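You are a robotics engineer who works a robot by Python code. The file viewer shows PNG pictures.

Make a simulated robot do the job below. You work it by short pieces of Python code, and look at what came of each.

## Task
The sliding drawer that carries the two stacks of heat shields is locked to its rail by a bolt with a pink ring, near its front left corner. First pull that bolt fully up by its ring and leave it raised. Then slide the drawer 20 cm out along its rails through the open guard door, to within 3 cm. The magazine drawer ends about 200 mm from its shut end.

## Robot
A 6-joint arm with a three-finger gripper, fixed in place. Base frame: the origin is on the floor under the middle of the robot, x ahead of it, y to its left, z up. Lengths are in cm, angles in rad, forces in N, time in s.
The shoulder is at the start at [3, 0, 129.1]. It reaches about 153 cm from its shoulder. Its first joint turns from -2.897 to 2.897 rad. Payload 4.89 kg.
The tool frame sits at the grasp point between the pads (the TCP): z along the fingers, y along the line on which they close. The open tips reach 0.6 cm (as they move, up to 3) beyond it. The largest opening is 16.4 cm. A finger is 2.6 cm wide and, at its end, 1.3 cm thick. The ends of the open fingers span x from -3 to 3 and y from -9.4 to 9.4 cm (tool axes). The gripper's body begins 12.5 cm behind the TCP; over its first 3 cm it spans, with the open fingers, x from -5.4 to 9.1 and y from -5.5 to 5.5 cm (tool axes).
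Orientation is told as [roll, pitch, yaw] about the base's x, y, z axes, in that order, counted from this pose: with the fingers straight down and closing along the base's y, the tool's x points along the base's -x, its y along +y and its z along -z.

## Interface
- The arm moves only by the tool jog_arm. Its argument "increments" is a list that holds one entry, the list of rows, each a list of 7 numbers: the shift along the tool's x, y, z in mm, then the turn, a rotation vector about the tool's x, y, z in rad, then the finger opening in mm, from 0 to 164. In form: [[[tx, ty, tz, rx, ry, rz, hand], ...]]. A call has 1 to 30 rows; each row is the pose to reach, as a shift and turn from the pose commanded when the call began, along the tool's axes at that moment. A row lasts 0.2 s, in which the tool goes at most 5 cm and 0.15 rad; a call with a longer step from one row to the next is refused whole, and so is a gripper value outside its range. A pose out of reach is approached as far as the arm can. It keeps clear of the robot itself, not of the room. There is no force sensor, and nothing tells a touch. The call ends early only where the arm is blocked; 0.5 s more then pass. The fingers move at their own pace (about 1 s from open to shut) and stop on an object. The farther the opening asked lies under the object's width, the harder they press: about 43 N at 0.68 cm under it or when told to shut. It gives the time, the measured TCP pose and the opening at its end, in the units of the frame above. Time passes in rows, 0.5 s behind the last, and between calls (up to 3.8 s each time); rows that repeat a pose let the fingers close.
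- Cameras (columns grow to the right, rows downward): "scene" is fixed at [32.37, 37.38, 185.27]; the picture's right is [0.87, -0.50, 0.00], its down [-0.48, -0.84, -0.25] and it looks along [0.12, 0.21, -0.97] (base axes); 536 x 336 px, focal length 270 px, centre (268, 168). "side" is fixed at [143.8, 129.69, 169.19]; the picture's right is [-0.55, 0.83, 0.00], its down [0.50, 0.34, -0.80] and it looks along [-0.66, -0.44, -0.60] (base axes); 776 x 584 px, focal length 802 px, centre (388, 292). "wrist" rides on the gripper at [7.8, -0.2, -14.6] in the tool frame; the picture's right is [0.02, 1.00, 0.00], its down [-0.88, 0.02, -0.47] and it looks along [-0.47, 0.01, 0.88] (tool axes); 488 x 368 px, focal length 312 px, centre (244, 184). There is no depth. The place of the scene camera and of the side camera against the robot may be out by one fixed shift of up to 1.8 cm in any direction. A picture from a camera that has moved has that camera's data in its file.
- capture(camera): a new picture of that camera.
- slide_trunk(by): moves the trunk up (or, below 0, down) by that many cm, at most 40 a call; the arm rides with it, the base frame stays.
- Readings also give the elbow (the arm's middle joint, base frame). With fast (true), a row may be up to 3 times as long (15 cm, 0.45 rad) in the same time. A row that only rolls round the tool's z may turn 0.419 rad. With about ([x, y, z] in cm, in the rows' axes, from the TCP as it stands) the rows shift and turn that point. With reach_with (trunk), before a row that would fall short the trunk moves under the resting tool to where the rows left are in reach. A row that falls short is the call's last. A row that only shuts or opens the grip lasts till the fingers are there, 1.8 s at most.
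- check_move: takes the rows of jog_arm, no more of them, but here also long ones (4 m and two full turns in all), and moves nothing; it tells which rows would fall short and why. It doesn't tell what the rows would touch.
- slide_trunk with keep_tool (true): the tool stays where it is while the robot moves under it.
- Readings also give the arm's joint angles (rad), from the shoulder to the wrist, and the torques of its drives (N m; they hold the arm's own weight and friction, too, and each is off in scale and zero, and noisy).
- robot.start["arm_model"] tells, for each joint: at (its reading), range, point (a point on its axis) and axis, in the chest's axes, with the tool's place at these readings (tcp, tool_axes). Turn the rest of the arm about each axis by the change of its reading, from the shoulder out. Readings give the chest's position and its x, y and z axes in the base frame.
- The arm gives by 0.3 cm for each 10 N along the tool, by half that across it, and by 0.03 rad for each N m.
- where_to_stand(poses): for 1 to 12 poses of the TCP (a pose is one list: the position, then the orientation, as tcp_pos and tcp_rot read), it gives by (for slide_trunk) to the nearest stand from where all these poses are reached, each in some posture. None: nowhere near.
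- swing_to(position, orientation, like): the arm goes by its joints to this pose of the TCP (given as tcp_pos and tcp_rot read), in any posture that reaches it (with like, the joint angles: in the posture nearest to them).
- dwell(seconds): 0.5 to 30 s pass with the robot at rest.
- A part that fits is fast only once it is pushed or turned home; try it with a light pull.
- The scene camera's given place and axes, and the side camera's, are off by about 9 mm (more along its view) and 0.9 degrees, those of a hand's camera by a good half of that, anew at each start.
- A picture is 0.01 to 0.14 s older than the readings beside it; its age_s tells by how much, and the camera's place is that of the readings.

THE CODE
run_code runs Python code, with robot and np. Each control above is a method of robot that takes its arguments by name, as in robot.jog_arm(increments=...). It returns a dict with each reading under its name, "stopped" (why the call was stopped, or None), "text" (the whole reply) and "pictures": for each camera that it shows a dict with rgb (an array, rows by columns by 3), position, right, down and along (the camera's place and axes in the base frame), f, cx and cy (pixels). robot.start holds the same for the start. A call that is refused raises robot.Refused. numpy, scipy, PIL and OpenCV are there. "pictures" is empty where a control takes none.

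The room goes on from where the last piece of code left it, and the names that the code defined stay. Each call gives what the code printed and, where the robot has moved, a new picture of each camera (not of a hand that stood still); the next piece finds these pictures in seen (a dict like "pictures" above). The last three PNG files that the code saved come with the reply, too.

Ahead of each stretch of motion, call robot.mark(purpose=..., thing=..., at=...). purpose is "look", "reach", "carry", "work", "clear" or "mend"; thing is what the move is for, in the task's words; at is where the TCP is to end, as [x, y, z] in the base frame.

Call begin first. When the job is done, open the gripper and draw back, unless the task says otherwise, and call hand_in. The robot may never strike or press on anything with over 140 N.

Request:
begin()

```text
The code runs in /workdir/runs/start0.
time_s: 0.0
tcp_pos: [8.16, 72.32, 101.99]
tcp_rot: [-0.001, -0.001, 0.0]
finger_gap: 16.36
joint angles: [-1.499, 0.599, 0.0, 2.581, 0.0, 1.571, 1.499]
joint torques: [2.36, -47.89, -2.75, -13.98, -0.1, 0.27, -0.75]
elbow: [5.54, 33.42, 178.15]
trunk travel left (down, up): [-33.8, 5.2]
chest position: [0.02, 0.06, 129.1]
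chest axes: [[1.0, 0.0004, 0.0], [-0.0004, 1.0, 0.0], [0.0, 0.0, 1.0]]
at 0 s; pictures: scene, wrist, side
```

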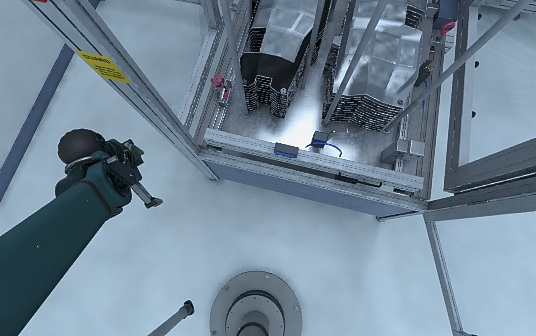

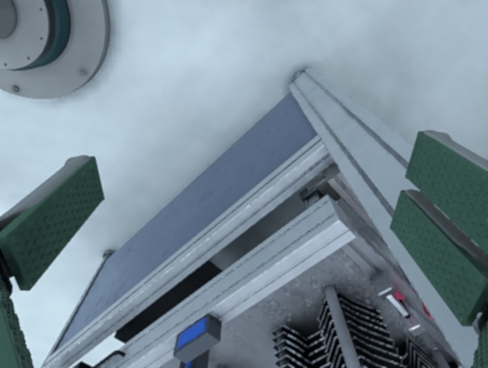

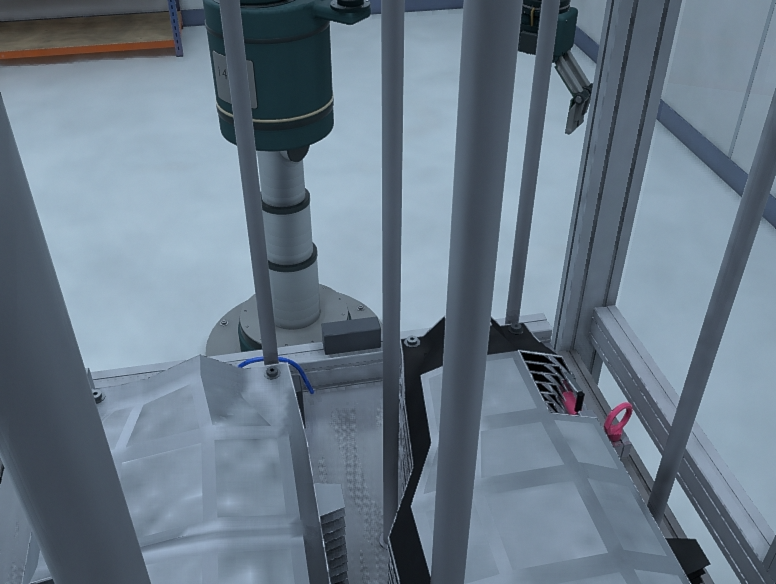

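```python
from PIL import Image
import numpy as np
print(robot.start.keys())
print(robot.start['text'])
print(robot.start['arm_model'])
P=robot.start['pictures']
for k,v in P.items():
    print(k,{a:(b if a!='rgb' else b.shape) for a,b in v.items()})
def up(p,name,box=None,s=3):
    im=Image.fromarray(np.asarray(p['rgb']).astype(np.uint8))
    if box: im=im.crop(box)
    im=im.resize((im.width*s,im.height*s),Image.BICUBIC); im.save(name)
up(P['scene'],'a.png',s=3)
up(P['scene'],'b.png',(170,30,330,200),7)
up(P['side'],'c.png',(480,280,776,584),4)
```

```text
dict_keys(['stopped', 'text', 'time_s', 'tcp_pos', 'tcp_rot', 'finger_gap', 'joint angles', 'joint torques', 'elbow', 'trunk travel left (down, up)', 'chest position', 'chest axes', 'pictures', 'arm_model'])
time_s: 0.0
tcp_pos: [8.16, 72.32, 101.99]
tcp_rot: [-0.001, -0.001, 0.0]
finger_gap: 16.36
joint angles: [-1.499, 0.599, 0.0, 2.581, 0.0, 1.571, 1.499]
joint torques: [2.36, -47.89, -2.75, -13.98, -0.1, 0.27, -0.75]
elbow: [5.54, 33.42, 178.15]
trunk travel left (down, up): [-33.8, 5.2]
chest position: [0.02, 0.06, 129.1]
chest axes: [[1.0, 0.0004, 0.0], [-0.0004, 1.0, 0.0], [0.0, 0.0, 1.0]]
{'at': [-1.49994, 0.599, 0.0, 2.58152, 0.0, 1.5708, 1.49941], 'range': [[-2.86234, 2.86234], [-0.90757, 1.46608], [0.0, 0.0], [0.48869, 2.9147], [-2.86234, 2.86234], [-2.00713, 2.00713], [-3.00197, 3.00197]], 'point': [[3.0, 0.0, -17.8], [3.0, 0.0, 0.0], [3.71, 10.0, 14.69], [5.37, 33.34, 48.96], [7.43, 62.34, 2.6], [8.14, 72.32, 2.6], [8.14, 72.32, -3.9]], 'axis': [[0.0, 0.0, -1.0], [0.0, 0.0, 0.0], [0.0, 0.0, 0.0], [0.0, 0.0, 0.0], [0.0709, 0.9975, 0.0], [-0.9975, 0.0709, 0.0], [0.0, 0.0, -1.0]], 'slides': [False, False, False, False, False, False, False], 'tcp': [8.14, 72.32, -27.1], 'tool_axes': [[-1.0, -0.0004, 0.0], [-0.0004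, 1.0, 0.0], [0.0, 0.0, -1.0]]}
scene {'position': array([ 32.37,  37.38, 185.27]), 'right': array([ 0.866, -0.5  ,  0.   ]), 'down': array([-0.4848, -0.8396, -0.2452]), 'along': array([ 0.1226,  0.2123, -0.9695]), 'f': 270.5, 'cx': 268.0, 'cy': 168.0, 'age_s': 0.124, 'rgb': (336, 536, 3)}
wrist {'position': array([  0.28,  72.09, 116.62]), 'right': array([-2.280e-02,  9.997e-01, -5.000e-04]), 'down': array([0.8805, 0.0204, 0.4737]), 'along': array([ 0.4735,  0.0103, -0.8807]), 'f': 312.0, 'cx': 244.0, 'cy': 184.0, 'age_s': 0.026, 'rgb': (368, 488, 3)}
side {'position': array([143.8 , 129.69, 169.19]), 'right': array([-0.5541,  0.8324,  0.    ]), 'down': array([ 0.5036,  0.3352, -0.7963]), 'along': array([-0.6628, -0.4412, -0.605 ]), 'f': 802.3, 'cx': 388.0, 'cy': 292.0, 'age_s': 0.075, 'rgb': (584, 776, 3)}
at 0 s; pictures: a.png, b.png, c.png
```

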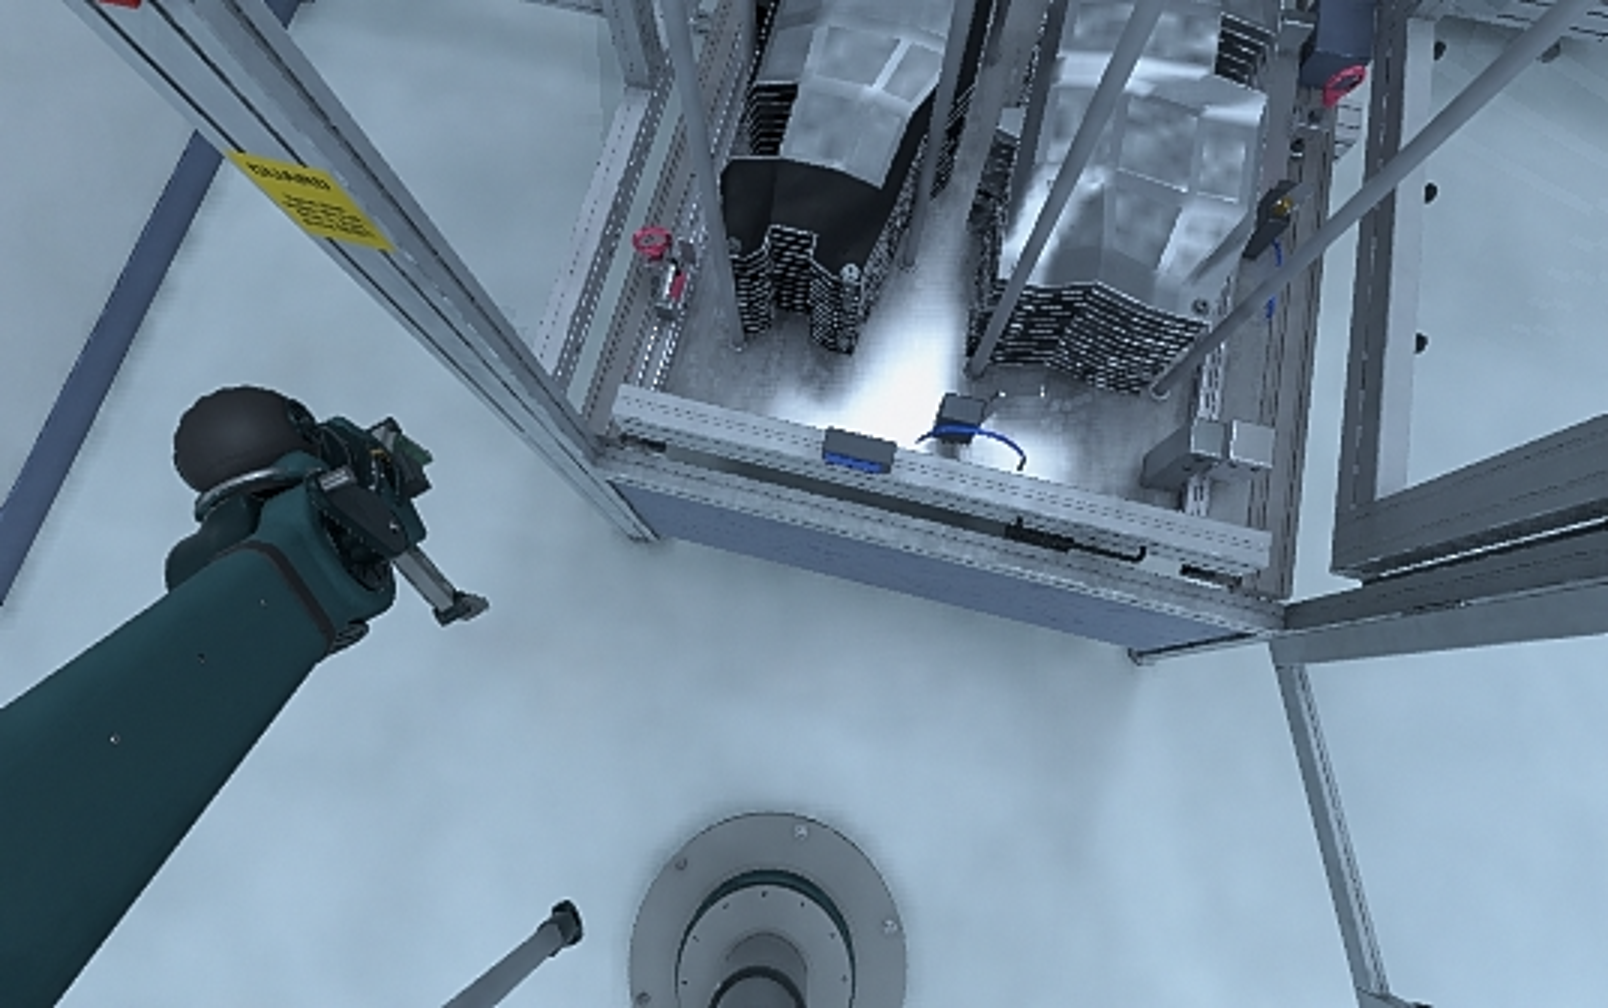

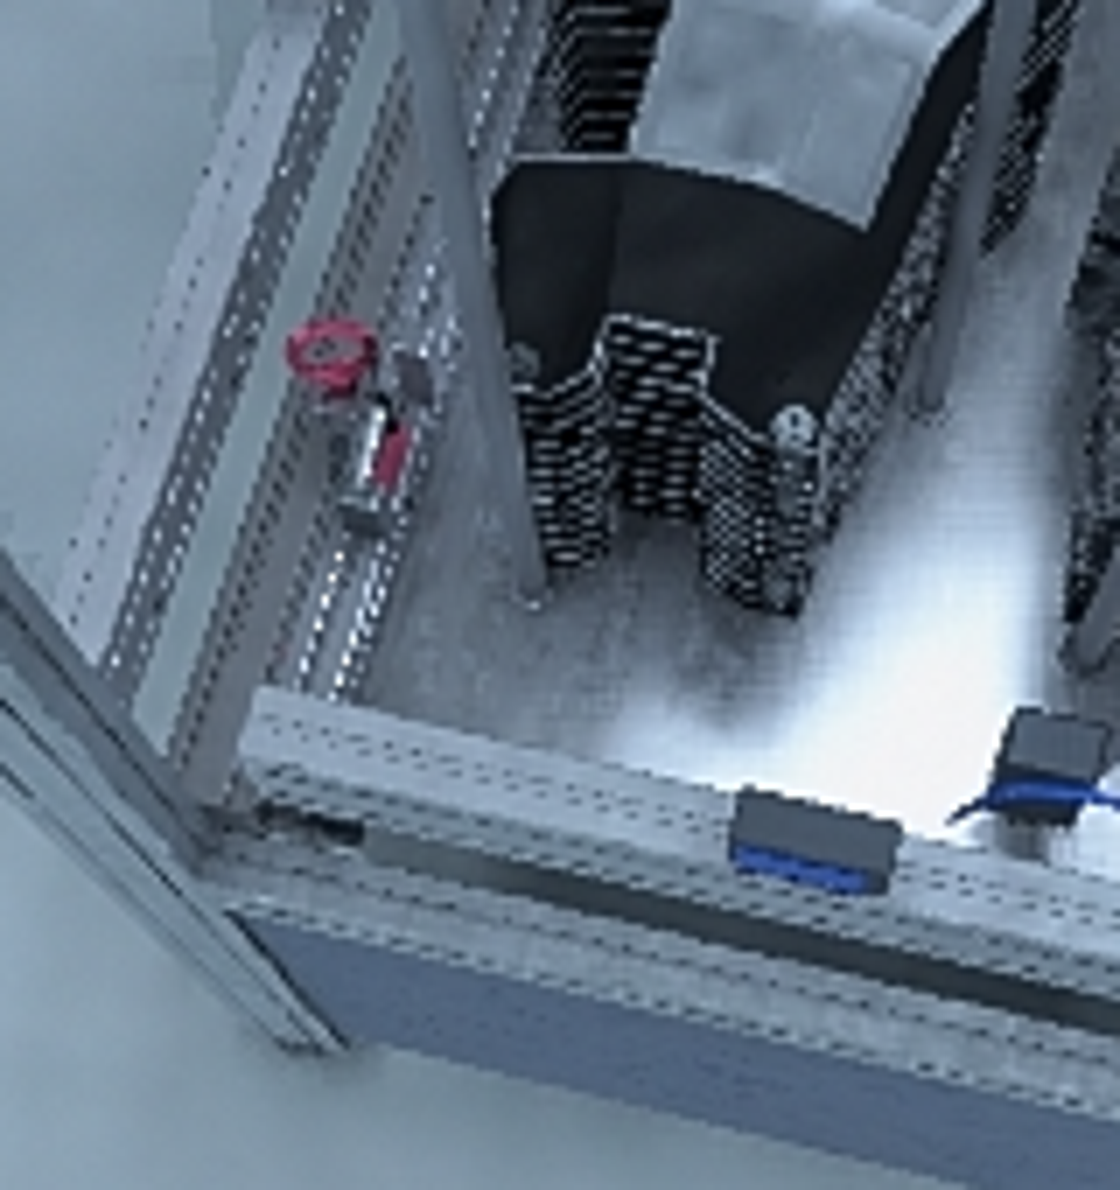

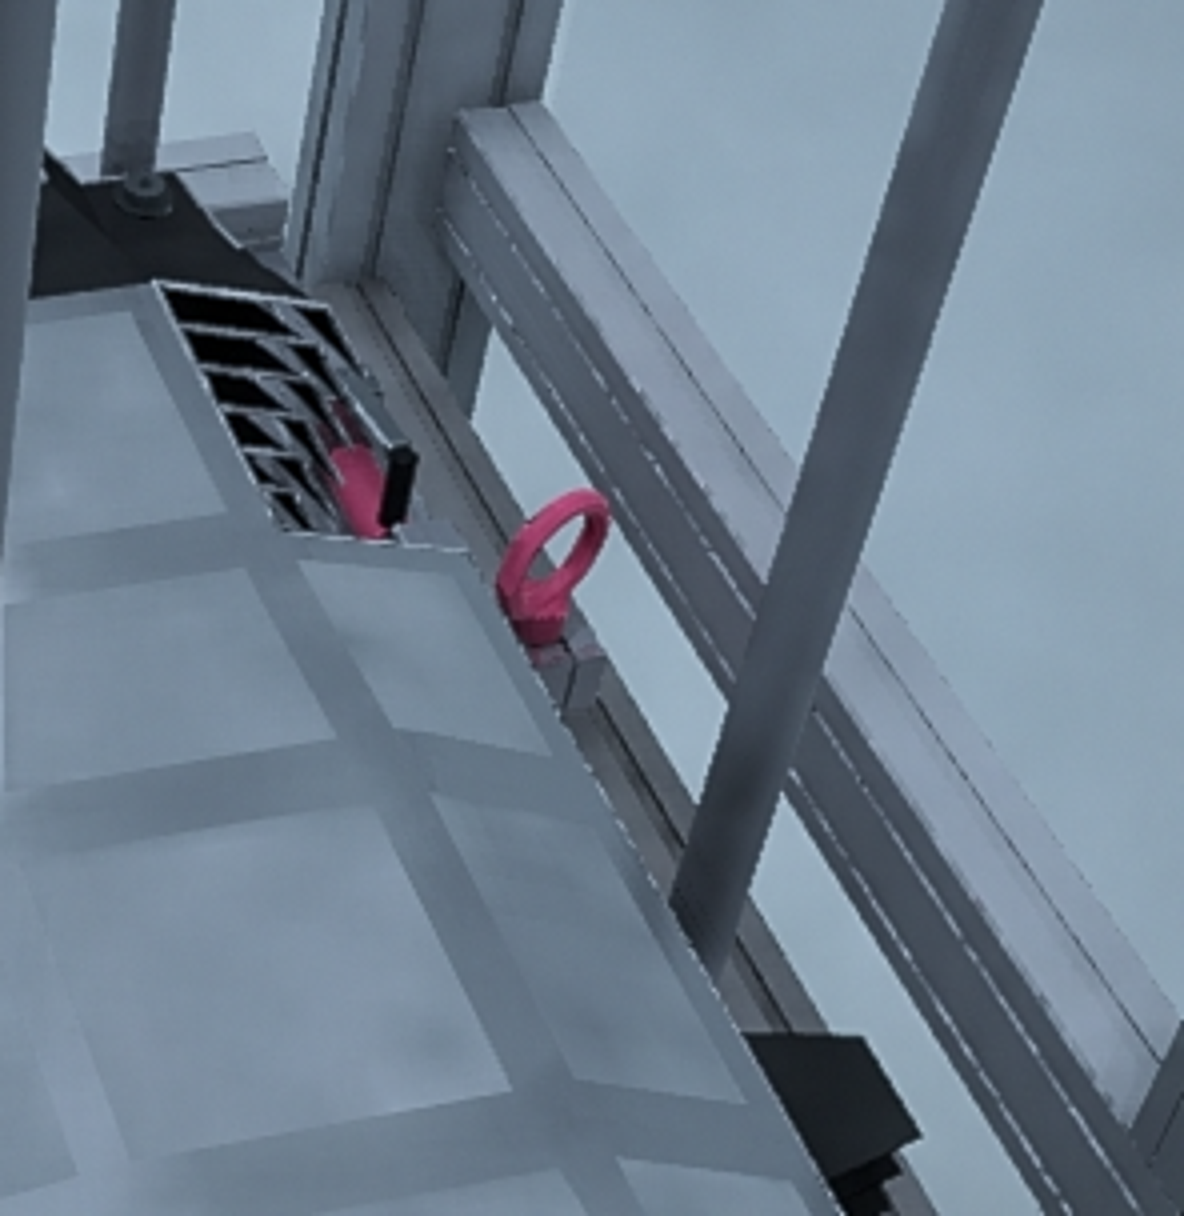

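```python
def avg(cam,n=6):
    L=[]
    for i in range(n):
        r=robot.capture(camera=cam); p=r['pictures'][cam]; L.append(np.asarray(p['rgb']).astype(float))
    p=dict(p); p['rgb']=np.mean(L,0); return p
S0=avg('scene'); D0=avg('side'); W0=avg('wrist')
def ray(p,u,v):
    d=np.array(p['along'])+np.array(p['right'])*(u-p['cx'])/p['f']+np.array(p['down'])*(v-p['cy'])/p['f']
    return np.array(p['position'],float),d/np.linalg.norm(d)
def tri(*obs):
    A=np.zeros((3,3));b=np.zeros(3);R=[]
    for p,u,v in obs:
        o,d=ray(p,u,v);M=np.eye(3)-np.outer(d,d);A+=M;b+=M@o;R.append((o,M))
    x=np.linalg.solve(A,b)
    return x,[round(float(np.linalg.norm(M@(x-o))),2) for o,M in R]
def proj(p,X):
    d=np.array(X,float)-np.array(p['position']);z=d@np.array(p['along'])
    return np.array([p['cx']+p['f']*(d@np.array(p['right']))/z,p['cy']+p['f']*(d@np.array(p['down']))/z])
def atz(p,u,v,z):
    o,d=ray(p,u,v);return o+d*(z-o[2])/d[2]
print(tri((S0,170+331/7,30+350/7),(D0,480+558/4,280+545/4)))
up(W0,'a.png',(244,120,488,368),5)
up(S0,'b.png',(290,90,450,230),8)
up(D0,'c.png',(200,280,620,450),3)
```

```text
(array([ 46.94316169, 110.02713794,  74.16205991]), [0.32, 0.32])
at 0 s; pictures: a.png, b.png, c.png
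```

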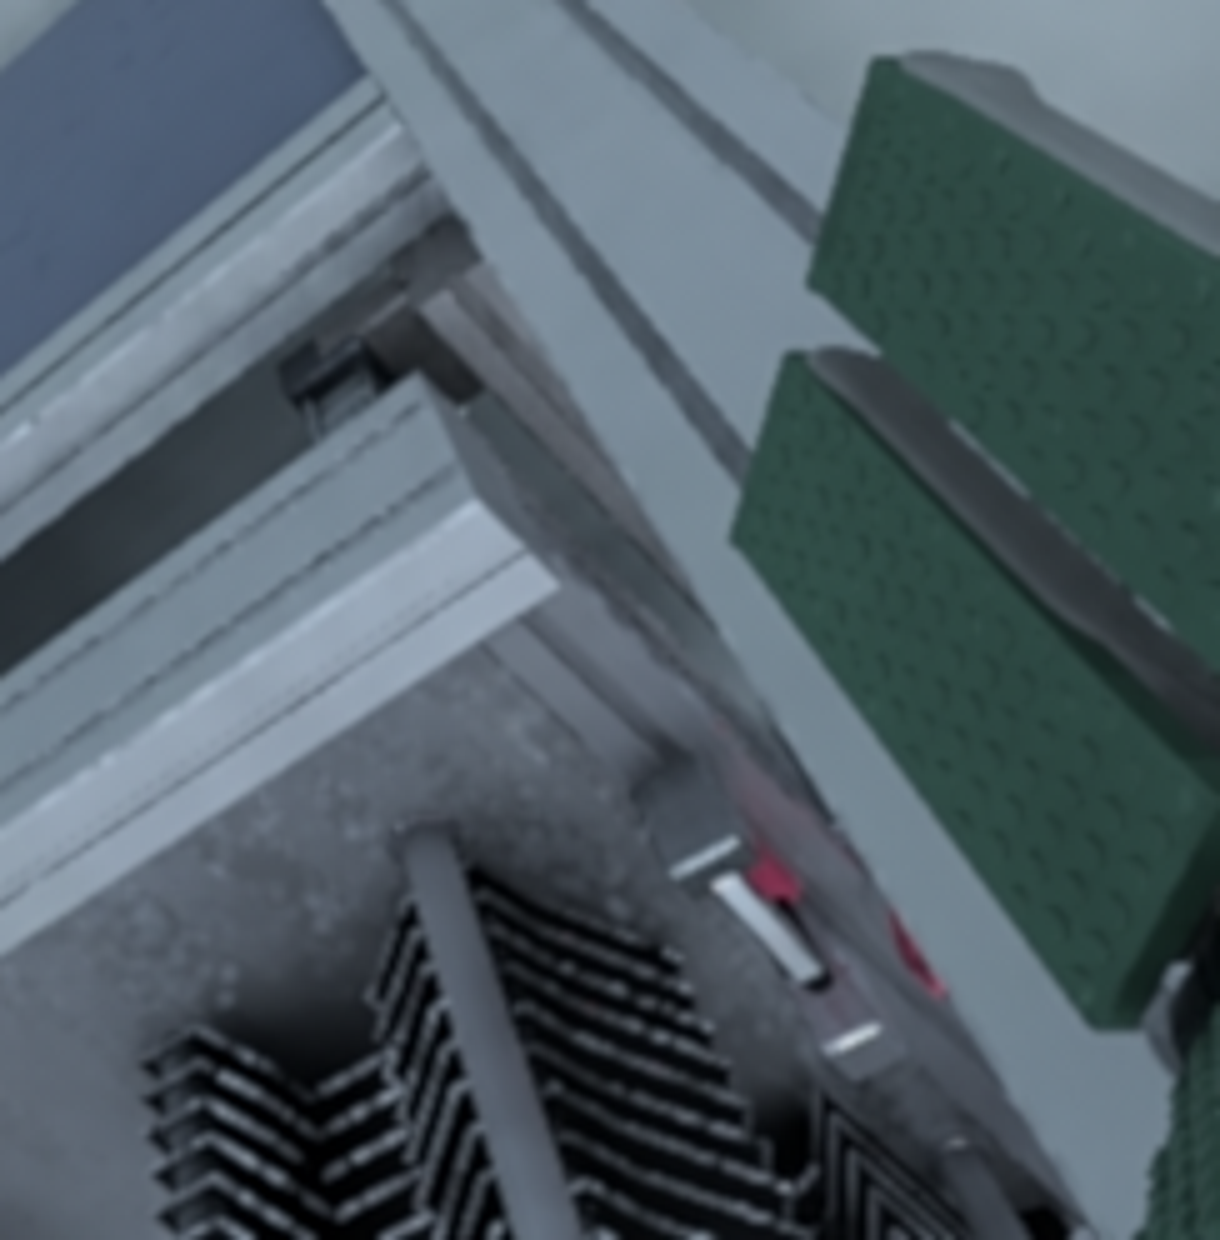

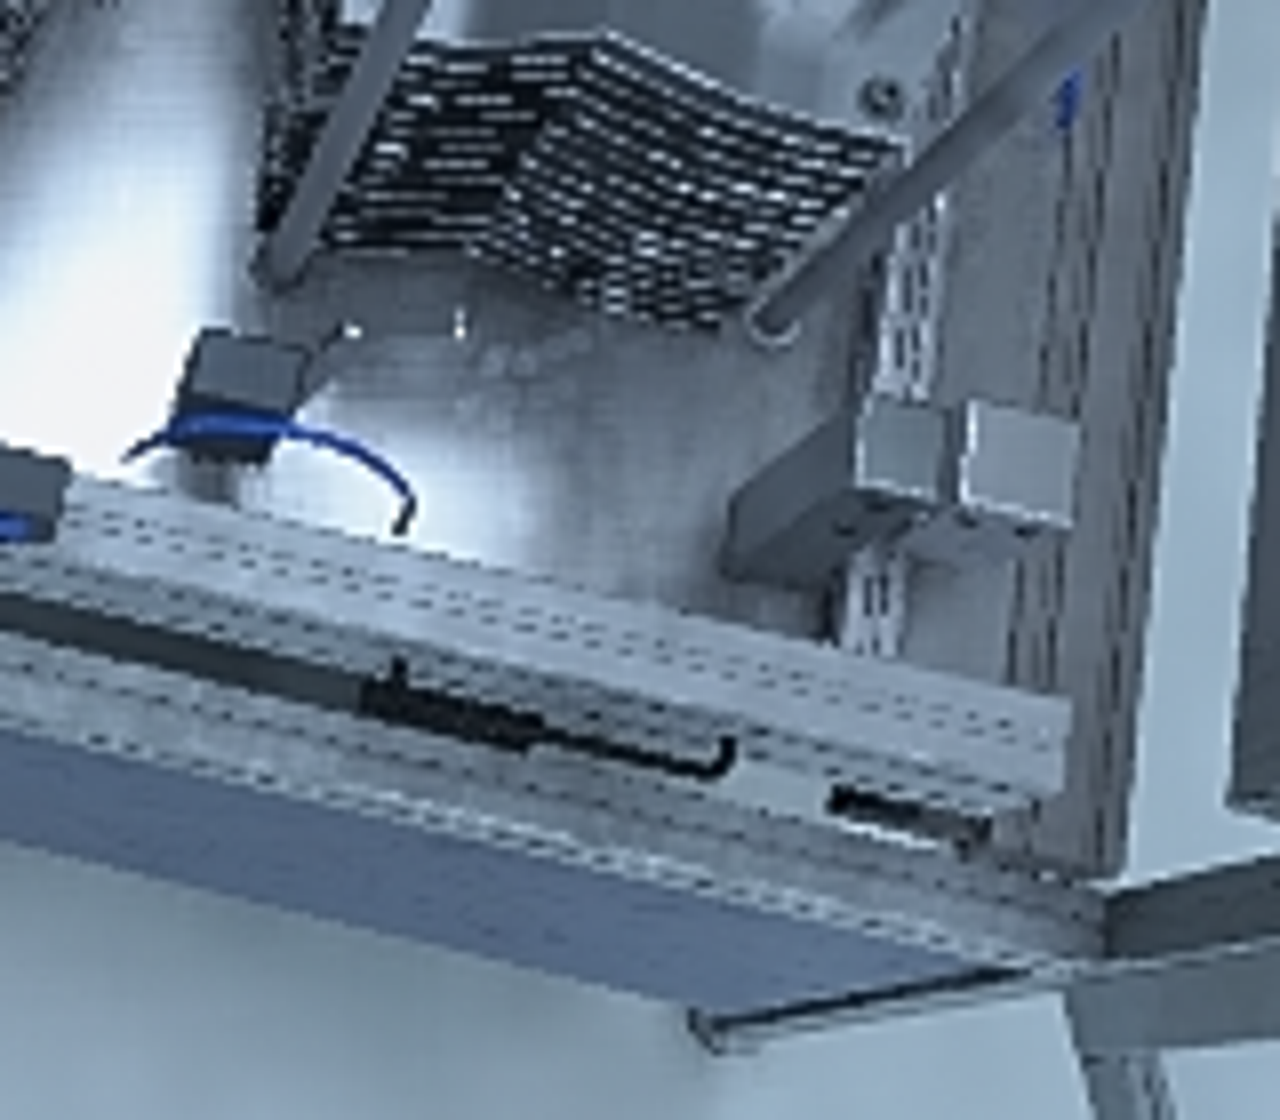

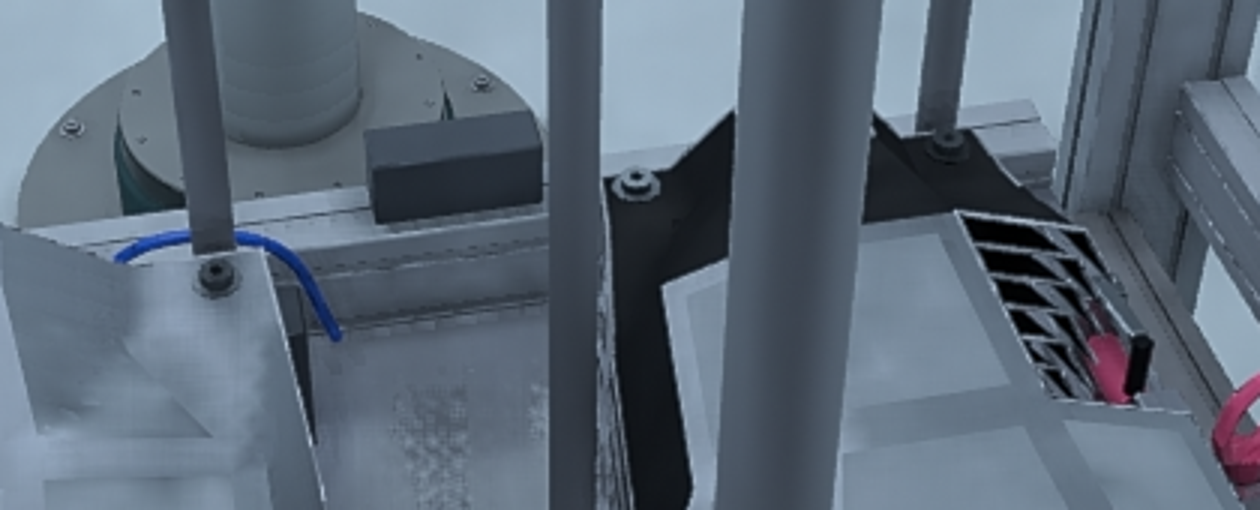

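```python
np.set_printoptions(precision=2,suppress=True)
FL=tri((W0,244+470/5,120+497/5),(S0,170+240/7,30+755/7),(D0,480+255/4,280+132/4));print('FL',FL)
BL=tri((W0,244+558/5,120+585/5),(S0,170+260/7,30+686/7),(D0,480+287/4,280+200/4));print('BL',BL)
print('FL lower',tri((W0,244+420/5,120+372/5),(S0,170+255/7,30+805/7)))
print('block back left top',tri((S0,170+742/7,30+788/7),(D0,200+541/3,280+147/3)))
print('block back right top',tri((S0,170+902/7,30+823/7),(D0,200+371/3,280+168/3)))
z=FL[0][2]
print('FR',atz(S0,290+1062/8,90+790/8,z),'BR',atz(S0,290+1070/8,90+702/8,z))
print('rod base',tri((W0,244+428/5,120+835/5),(S0,170+533/7,30+600/7)))
print('post foot',atz(S0,170+345/7,30+1048/7,0),atz(S0,170+290/7,30+1048/7,0),atz(W0,290,85,0),atz(W0,300,70,0))
print('right post foot',atz(S0,290+700/8,90+1015/8,0),atz(S0,290+715/8,90+1050/8,0))
up(W0,'a.png',None,3)
up(D0,'b.png',None,2)
up(S0,'c.png',(190,55,260,135),14)
```

```text
FL (array([29.09, 88.08, 74.08]), [0.28, 0.64, 0.56])
BL (array([32.5 , 91.52, 74.04]), [0.44, 0.61, 0.35])
FL lower (array([28.31, 87.4 , 67.43]), [0.6, 0.6])
block back left top (array([54.24, 68.5 , 78.61]), [0.04, 0.04])
block back right top (array([61.38, 61.68, 78.85]), [0.22, 0.22])
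FR [97.72 21.84 74.08] BR [100.99  25.35  74.08]
rod base (array([51.1 , 91.02, 67.73]), [0.68, 0.68])
post foot [22.1  87.66  0.  ] [17.34 90.4   0.  ] [21.85 89.19  0.  ] [16.62 92.26  0.  ]
right post foot [102.83  11.47   0.  ] [102.22   8.46   0.  ]
at 0 s; pictures: a.png, b.png, c.png
```

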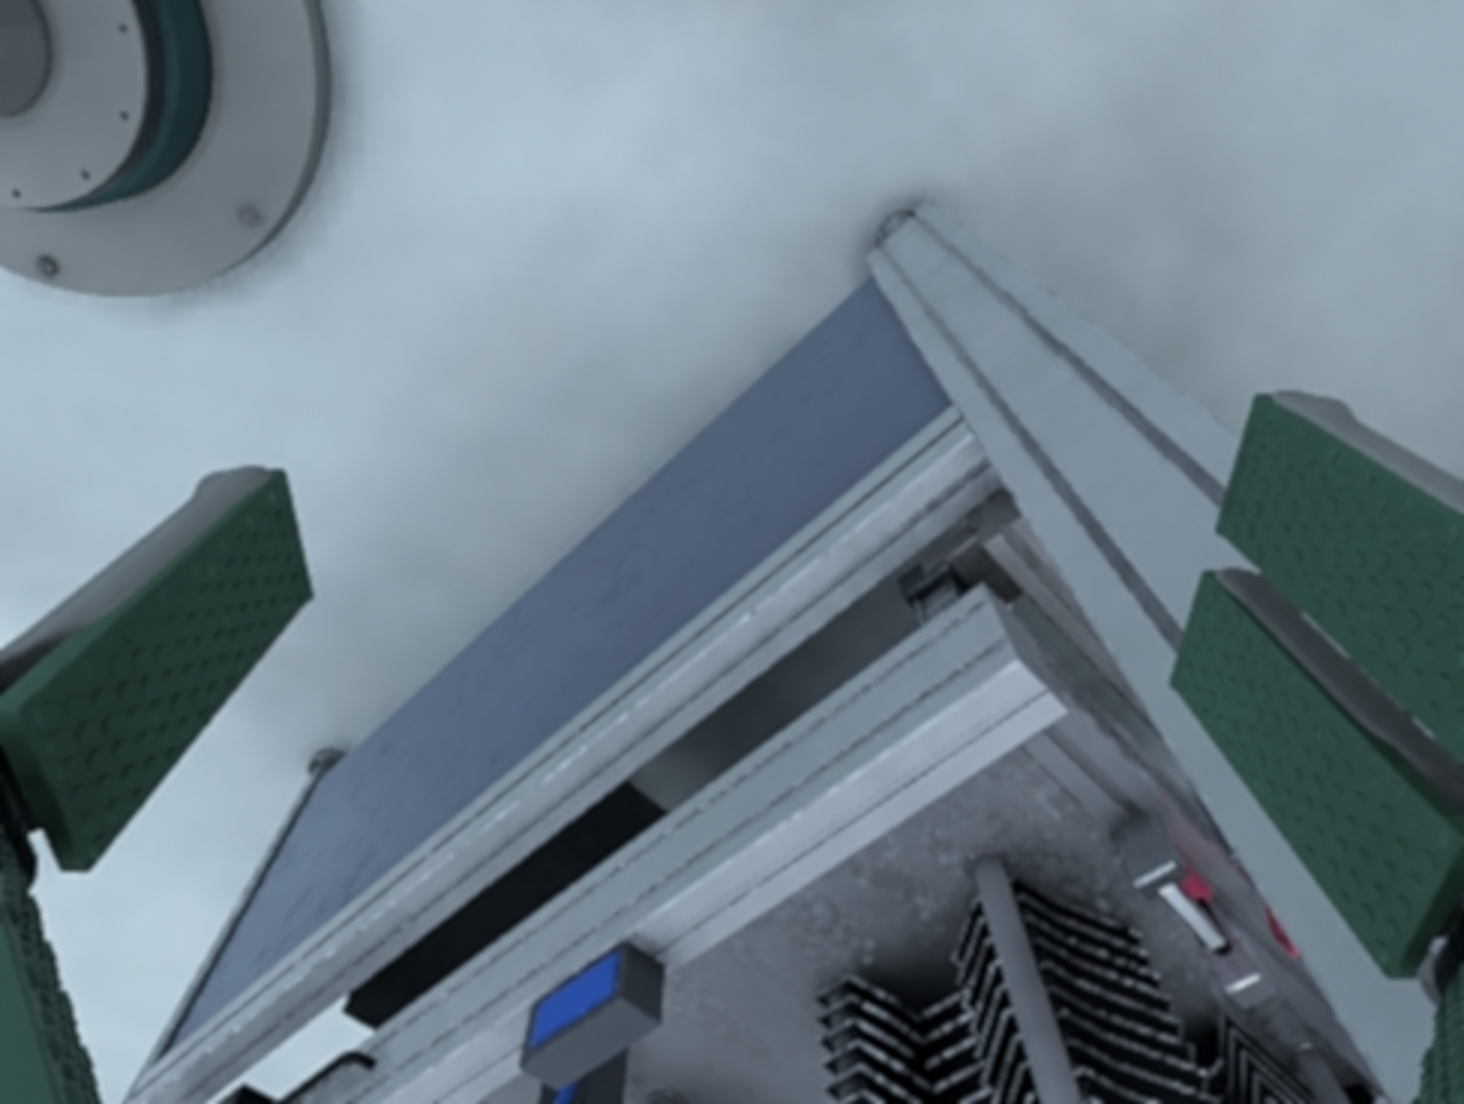

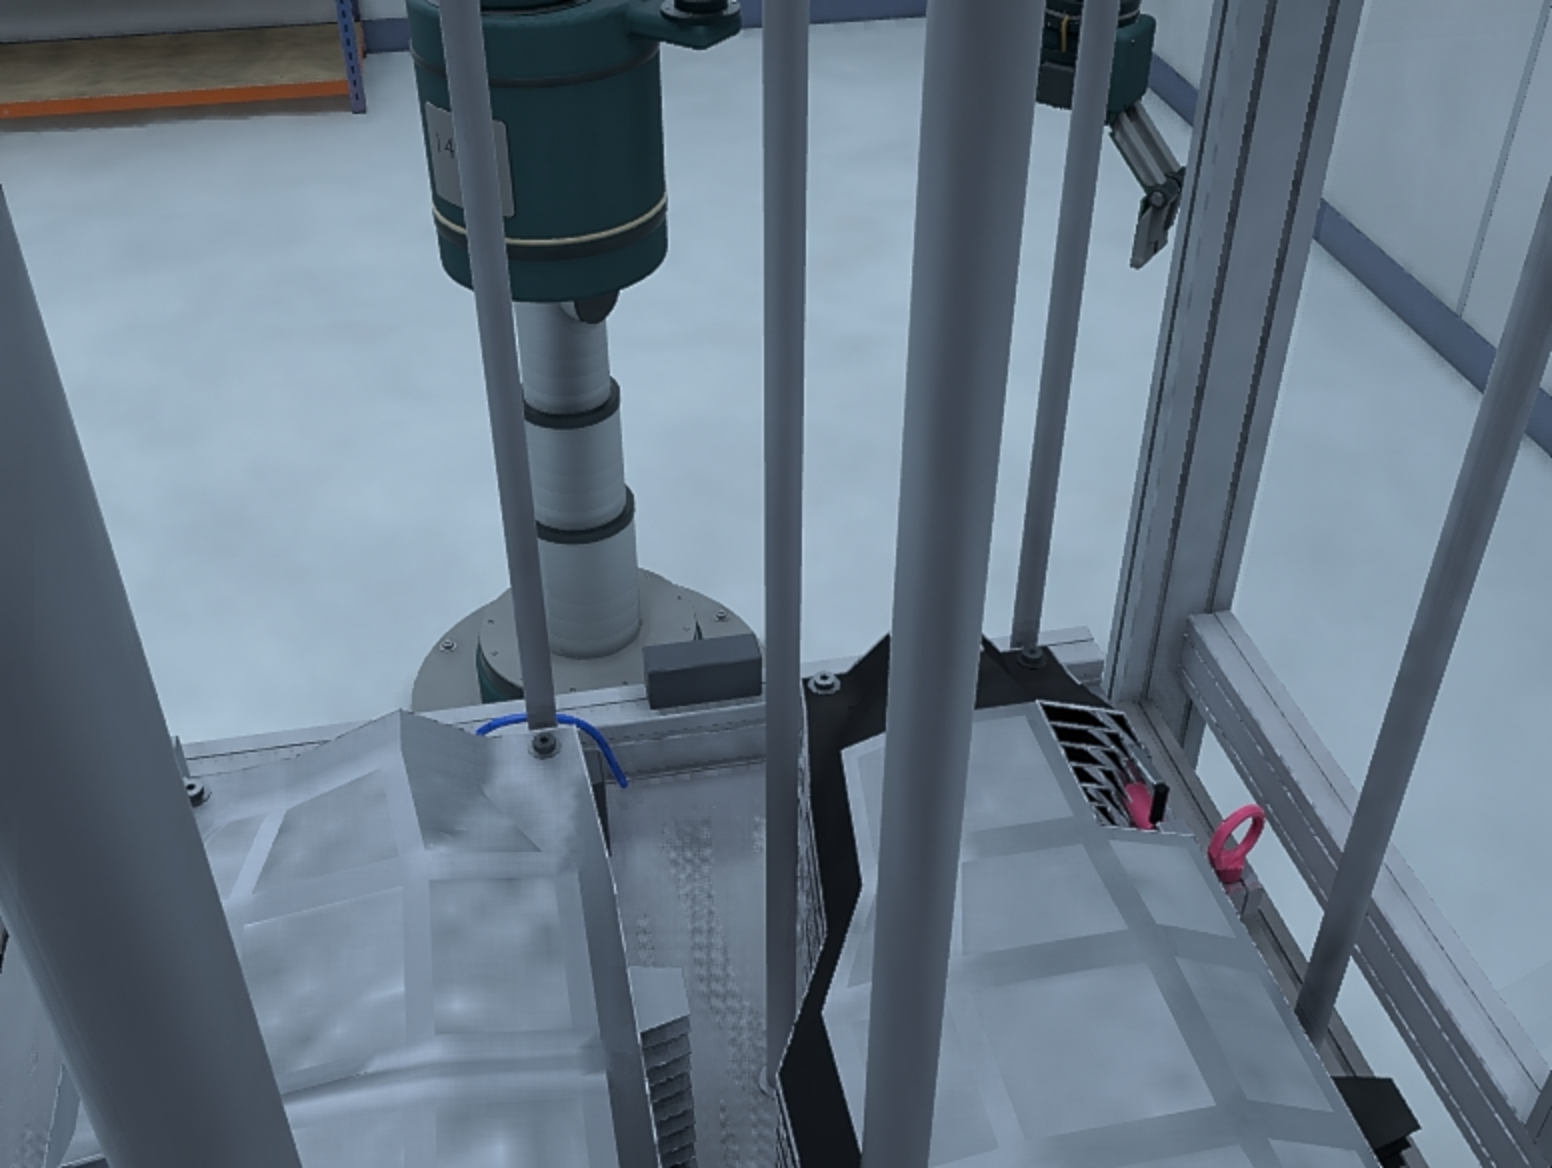

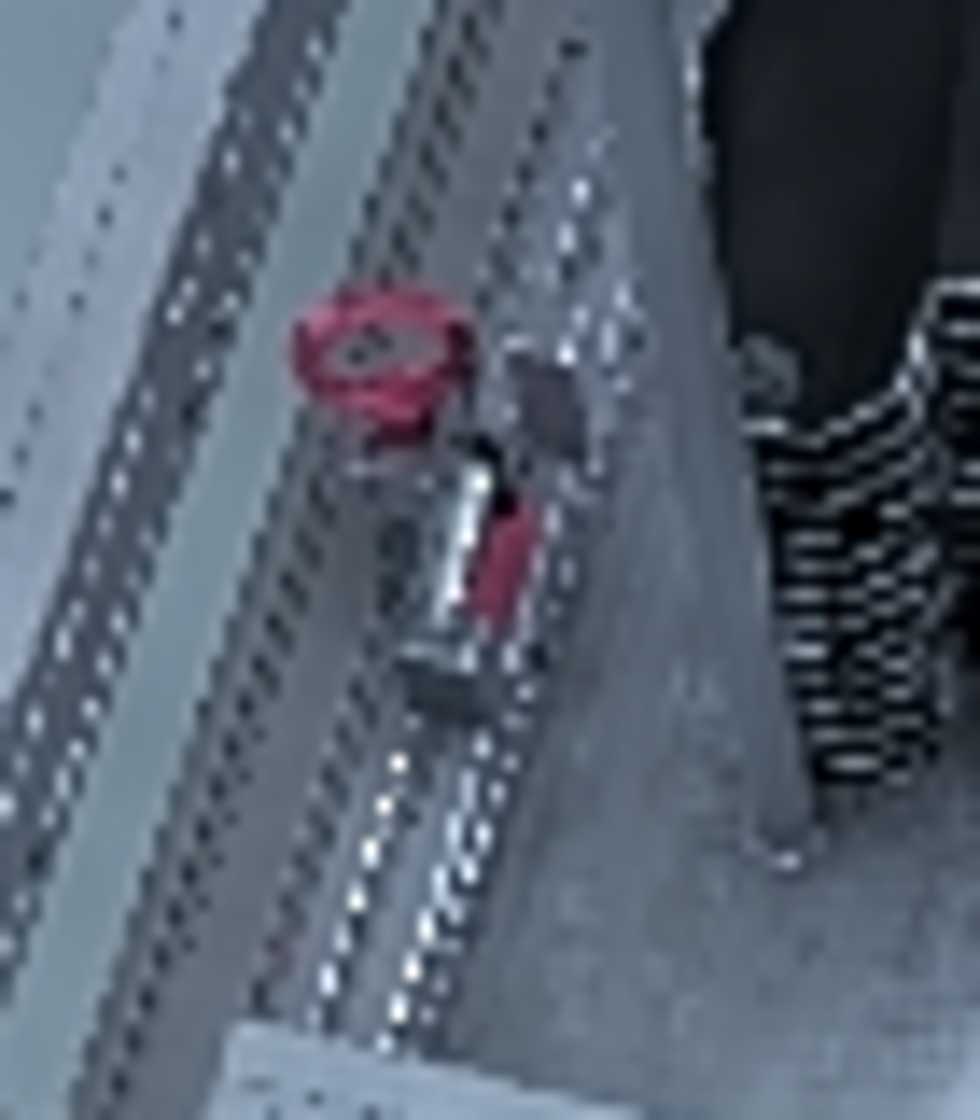

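```python
from scipy.optimize import least_squares, minimize
import cv2
O=np.array([29.09,88.08,0]); ang=np.radians(-44.0)
U=np.array([np.cos(ang),np.sin(ang),0]); V=np.array([-np.sin(ang),np.cos(ang),0]); Z=np.array([0,0,1.])
def m(X): d=np.array(X)-O; return np.array([d@U,d@V,d[2]])
def w(u,v,z): return O+u*U+v*V+z*Z
up(D0,'a.png',(595,390,645,460),16)
up(S0,'b.png',(205,70,235,100),32)
print('ring',m([46.94,110.03,74.16]))
# side rail, top corners at the post (side cam)
for z in (72,74,76,78,80):
    print(z,'rail top inner',m(atz(D0,480+457/4,280+110/4,z)),'outer',m(atz(D0,480+540/4,280+100/4,z)),
      'far inner',m(atz(D0,480+1128/4,280+1125/4,z)),'far outer',m(atz(D0,480+1180/4,280+1025/4,z)))
    print('    scene inner',m(atz(S0,170+100/7,30+660/7,z)),m(atz(S0,170+330/7,30+35/7,z)),'outer',m(atz(S0,170+55/7,30+610/7,z)),m(atz(S0,170+262/7,30+35/7,z)))
up(S0,'c.png',(120,0,260,190),6)
```

```text
ring [-2.41 28.19 74.16]
72 rail top inner [-12.02  -1.83  72.  ] outer [-16.32  -1.7   72.  ] far inner [-11.26  56.16  72.  ] far outer [-15.44  52.88  72.  ]
    scene inner [-10.84   4.18  72.  ] [-10.06  53.19  72.  ] outer [-14.76   6.8   72.  ] [-14.7   52.03  72.  ]
74 rail top inner [-10.67   0.46  74.  ] outer [-14.88   0.59  74.  ] far inner [-9.93 57.26 74.  ] far outer [-14.02  54.04  74.  ]
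    scene inner [-9.98  3.51 74.  ] [-9.21 51.65 74.  ] outer [-13.84   6.07  74.  ] [-13.78  50.51  74.  ]
76 rail top inner [-9.32  2.75 76.  ] outer [-13.44   2.88  76.  ] far inner [-8.59 58.36 76.  ] far outer [-12.6   55.21  76.  ]
    scene inner [-9.13  2.83 76.  ] [-8.37 50.11 76.  ] outer [-12.92   5.35  76.  ] [-12.86  48.99  76.  ]
78 rail top inner [-7.96  5.05 78.  ] outer [-12.     5.17  78.  ] far inner [-7.26 59.46 78.  ] far outer [-11.18  56.38  78.  ]
    scene inner [-8.27  2.15 78.  ] [-7.53 48.56 78.  ] outer [-11.99   4.62  78.  ] [-11.93  47.47  78.  ]
80 rail top inner [-6.61  7.34 80.  ] outer [-10.56   7.46  80.  ] far inner [-5.92 60.56 80.  ] far outer [-9.76 57.55 80.  ]
    scene inner [-7.42  1.47 80.  ] [-6.69 47.02 80.  ] outer [-11.07   3.9   80.  ] [-11.01  45.94  80.  ]
at 0 s; pictures: a.png, b.png, c.png
```

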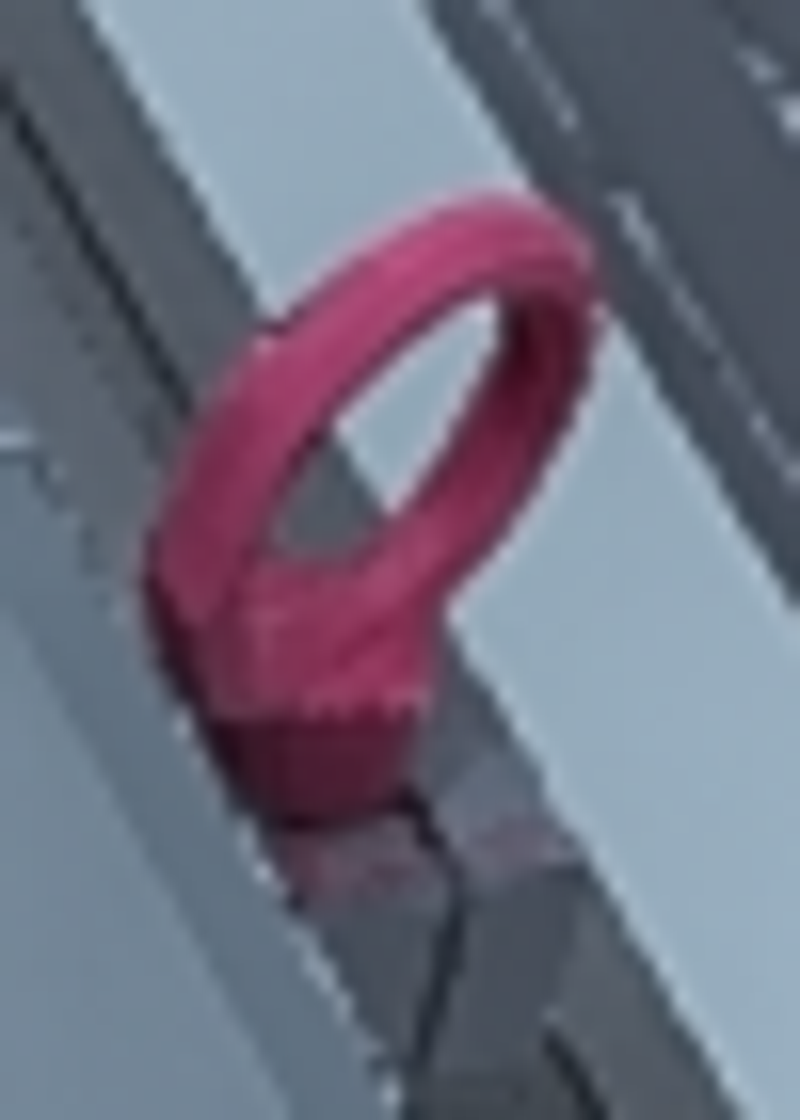

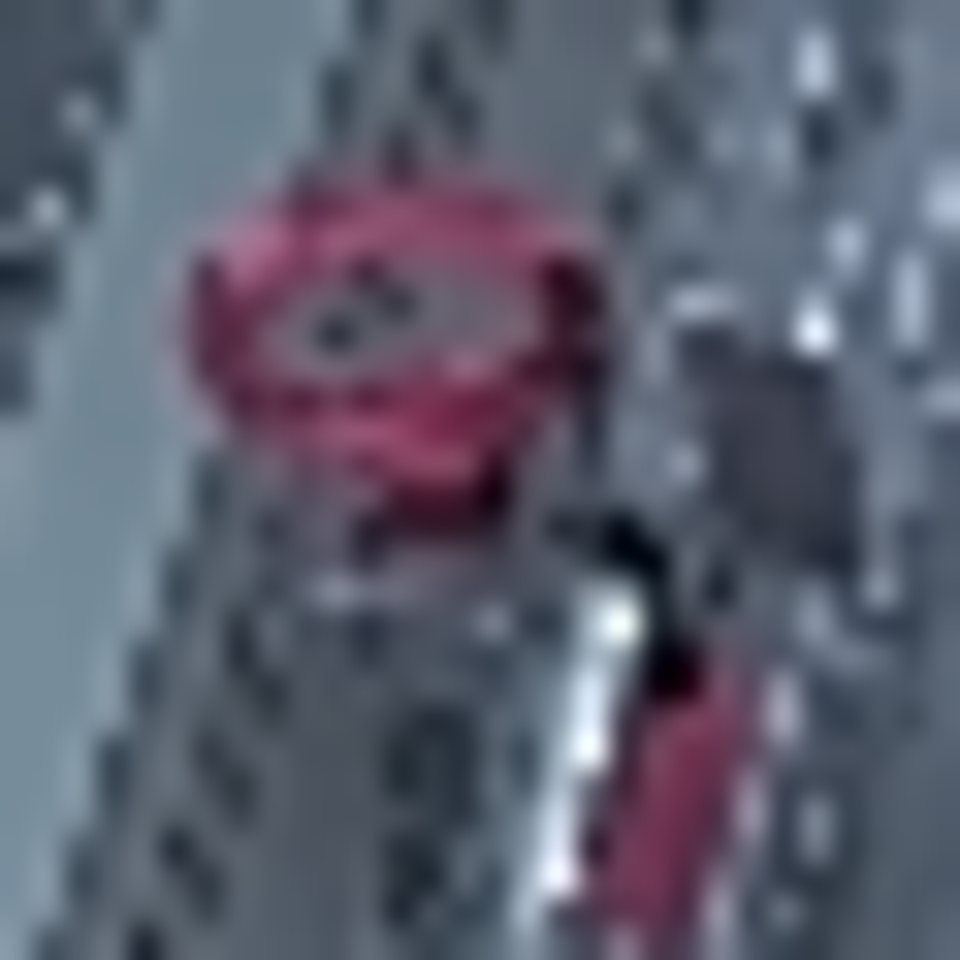

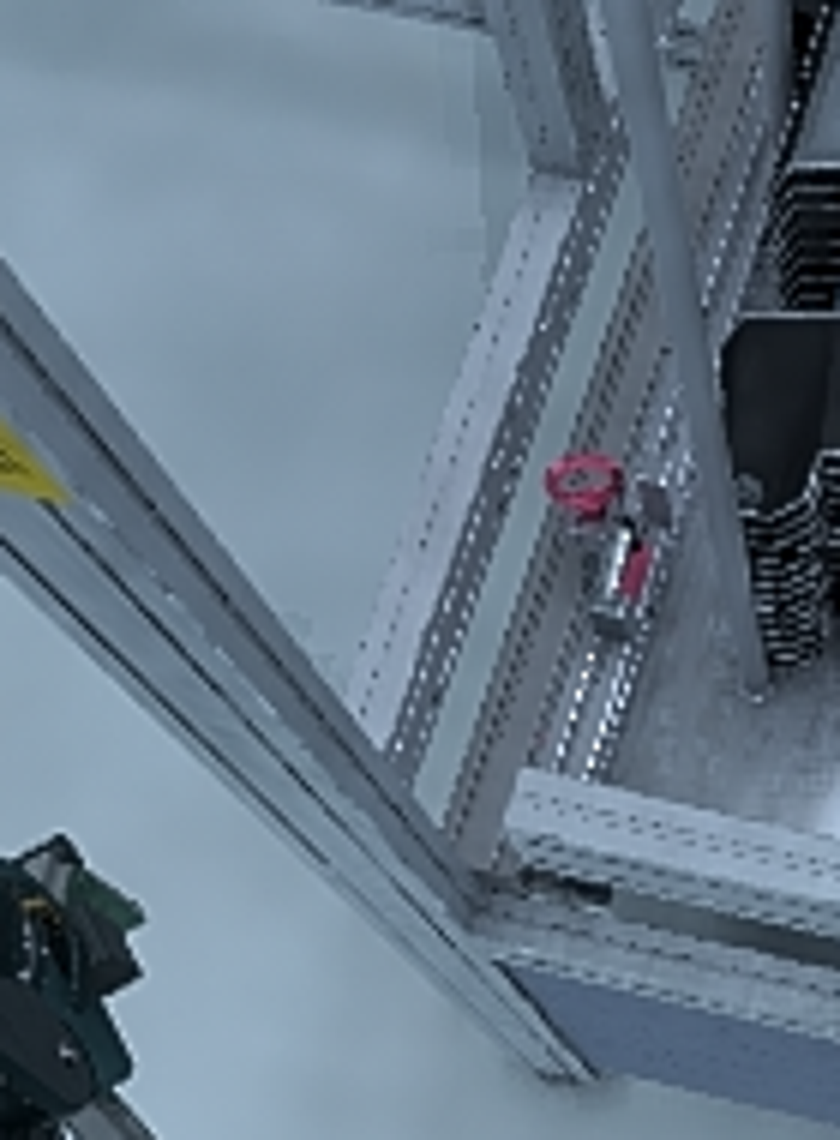

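```python
def circ(c,R,yaw,n=720):
    t=np.linspace(0,2*np.pi,n,endpoint=False)
    e=np.array([np.cos(yaw),np.sin(yaw),0])
    return np.array(c)+R*(np.outer(np.cos(t),e)+np.outer(np.sin(t),Z))
def projN(p,X):
    d=np.array(X,float)-np.array(p['position']);z=d@np.array(p['along'])
    return np.stack([p['cx']+p['f']*(d@np.array(p['right']))/z,p['cy']+p['f']*(d@np.array(p['down']))/z],1)
pd=np.array([(200,540),(245,430),(330,335),(430,262),(510,240),(552,295),(538,390),(480,505),(405,590)])/16+[595,390]
ps=np.array([(215,310),(260,250),(400,215),(530,240),(575,300),(530,370),(400,410),(260,395)])/32+[205,70]
def res(x):
    C=circ(x[:3],x[3],x[4]);out=[]
    for p,pts,off in((D0,pd,0),(S0,ps,x[5:7])):
        q=projN(p,C)+off
        out+=list(np.min(np.linalg.norm(pts[:,None]-q[None],axis=2),1))
    return np.array(out+list(0.1*x[5:7]))
for y0 in (-1.2,-0.6,0,0.6):
    r=least_squares(res,[46.9,110,74.2,2.5,y0,0,0],diff_step=1e-4,x_scale=[1,1,1,1,.3,1,1]);print(r.x,np.degrees(r.x[4]),r.cost)
# vertical lines: intersect planes
def vline(*obs):
    A=[];b=[]
    for p,u,v in obs:
        o,d=ray(p,u,v);n=np.array([-d[1],d[0]]);n/=np.linalg.norm(n);A.append(n);b.append(n@o[:2])
    x=np.linalg.lstsq(np.array(A),np.array(b),rcond=None)[0];return np.r_[x,0],np.array(A)@x-b
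r1=vline((S0,170+440/7,30+80/7),(S0,170+525/7,30+560/7),(D0,1027/2,620/2),(D0,1100/2,10/2),(W0,244+540/5,120+1230/5),(W0,244+432/5,120+850/5));print('rod1',r1,m(r1[0]))
r2=vline((S0,120+770/6,60/6),(D0,1315/2,1020/2),(D0,1540/2,250/2),(W0,244+975/5,120+1190/5));print('rod2',r2,m(r2[0]))
print('stack bolt L',m(tri((S0,170+522/7,30+365/7),(D0,1031/2,657/2))[0]))
print('stack bolt R',m(tri((S0,170+793/7,30+422/7),(D0,824/2,682/2))[0]))
print('stack corner',m(tri((S0,170+512/7,30+157/7),(D0,480+155/4,280+283/4))[0]),m(tri((S0,170+512/7,30+157/7),(D0,480+328/4,280+303/4))[0]))
print('latch tip',tri((S0,190+480/14,55+450/14),(D0,480+402/4,280+452/4),(W0,244+820/5,120+980/5)),m(tri((S0,190+480/14,55+450/14),(D0,480+402/4,280+452/4),(W0,244+820/5,120+980/5))[0]))
# post inner front edge
pi_=vline((W0,870/3,262/3),(W0,1380/3,1085/3),(S0,120+0/6,262/6),(S0,120+470/6,870/6),(D0,1110/2,650/2),(D0,1212/2,10/2));print('post',pi_,m(pi_[0]))
```

```text
[ 46.98 110.19  73.89   2.67  -0.39   0.59   0.22] -22.067282922955798 0.6956366618350907
[ 46.86 110.18  73.8    2.66  -0.39   0.78   0.01] -22.241100060532737 0.6991546255406139
[ 46.67 110.13  73.59   2.68  -0.39   1.01  -0.52] -22.118716238441067 0.6979792548410588
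[ 56.67 112.2   82.7    5.83   0.43  -8.93  15.76] 24.81420423254195 58.39098617018388
rod1 (array([51.5 , 91.63,  0.  ]), array([ 0.05, -0.05,  0.1 ,  0.06,  0.26, -0.1 ])) [13.65 18.12  0.  ]
rod2 (array([ 72.08, 121.91,   0.  ]), array([-0.45,  0.67, -0.19,  0.81])) [ 7.42 54.2   0.  ]
stack bolt L [14.19 20.98 89.89]
stack bolt R [30.24 20.87 90.31]
stack corner [14.34 29.83 94.24] [11.15 31.63 93.06]
latch tip (array([ 48.06, 103.41,  77.14]), [0.43, 0.27, 0.38]) [ 3.   24.2  77.14]
post (array([24.59, 89.97,  0.  ]), array([-0.61, -0.18,  0.03,  0.23, -0.26, -0.44])) [-4.55 -1.77  0.  ]
at 0 s; pictures: none, as the robot has not moved
```

```python
def enh(p,name,box,s,lo,hi):
    a=np.clip((np.asarray(p['rgb'],float)-lo)/(hi-lo),0,1)*255
    up({'rgb':a},name,box,s)
enh(D0,'a.png',(500,0,776,584),2,110,200)
enh(S0,'b.png',None,3,110,200)
up(S0,'c.png',(30,110,180,250),7)
```

```text
at 0 s; pictures: a.png, b.png, c.png
```

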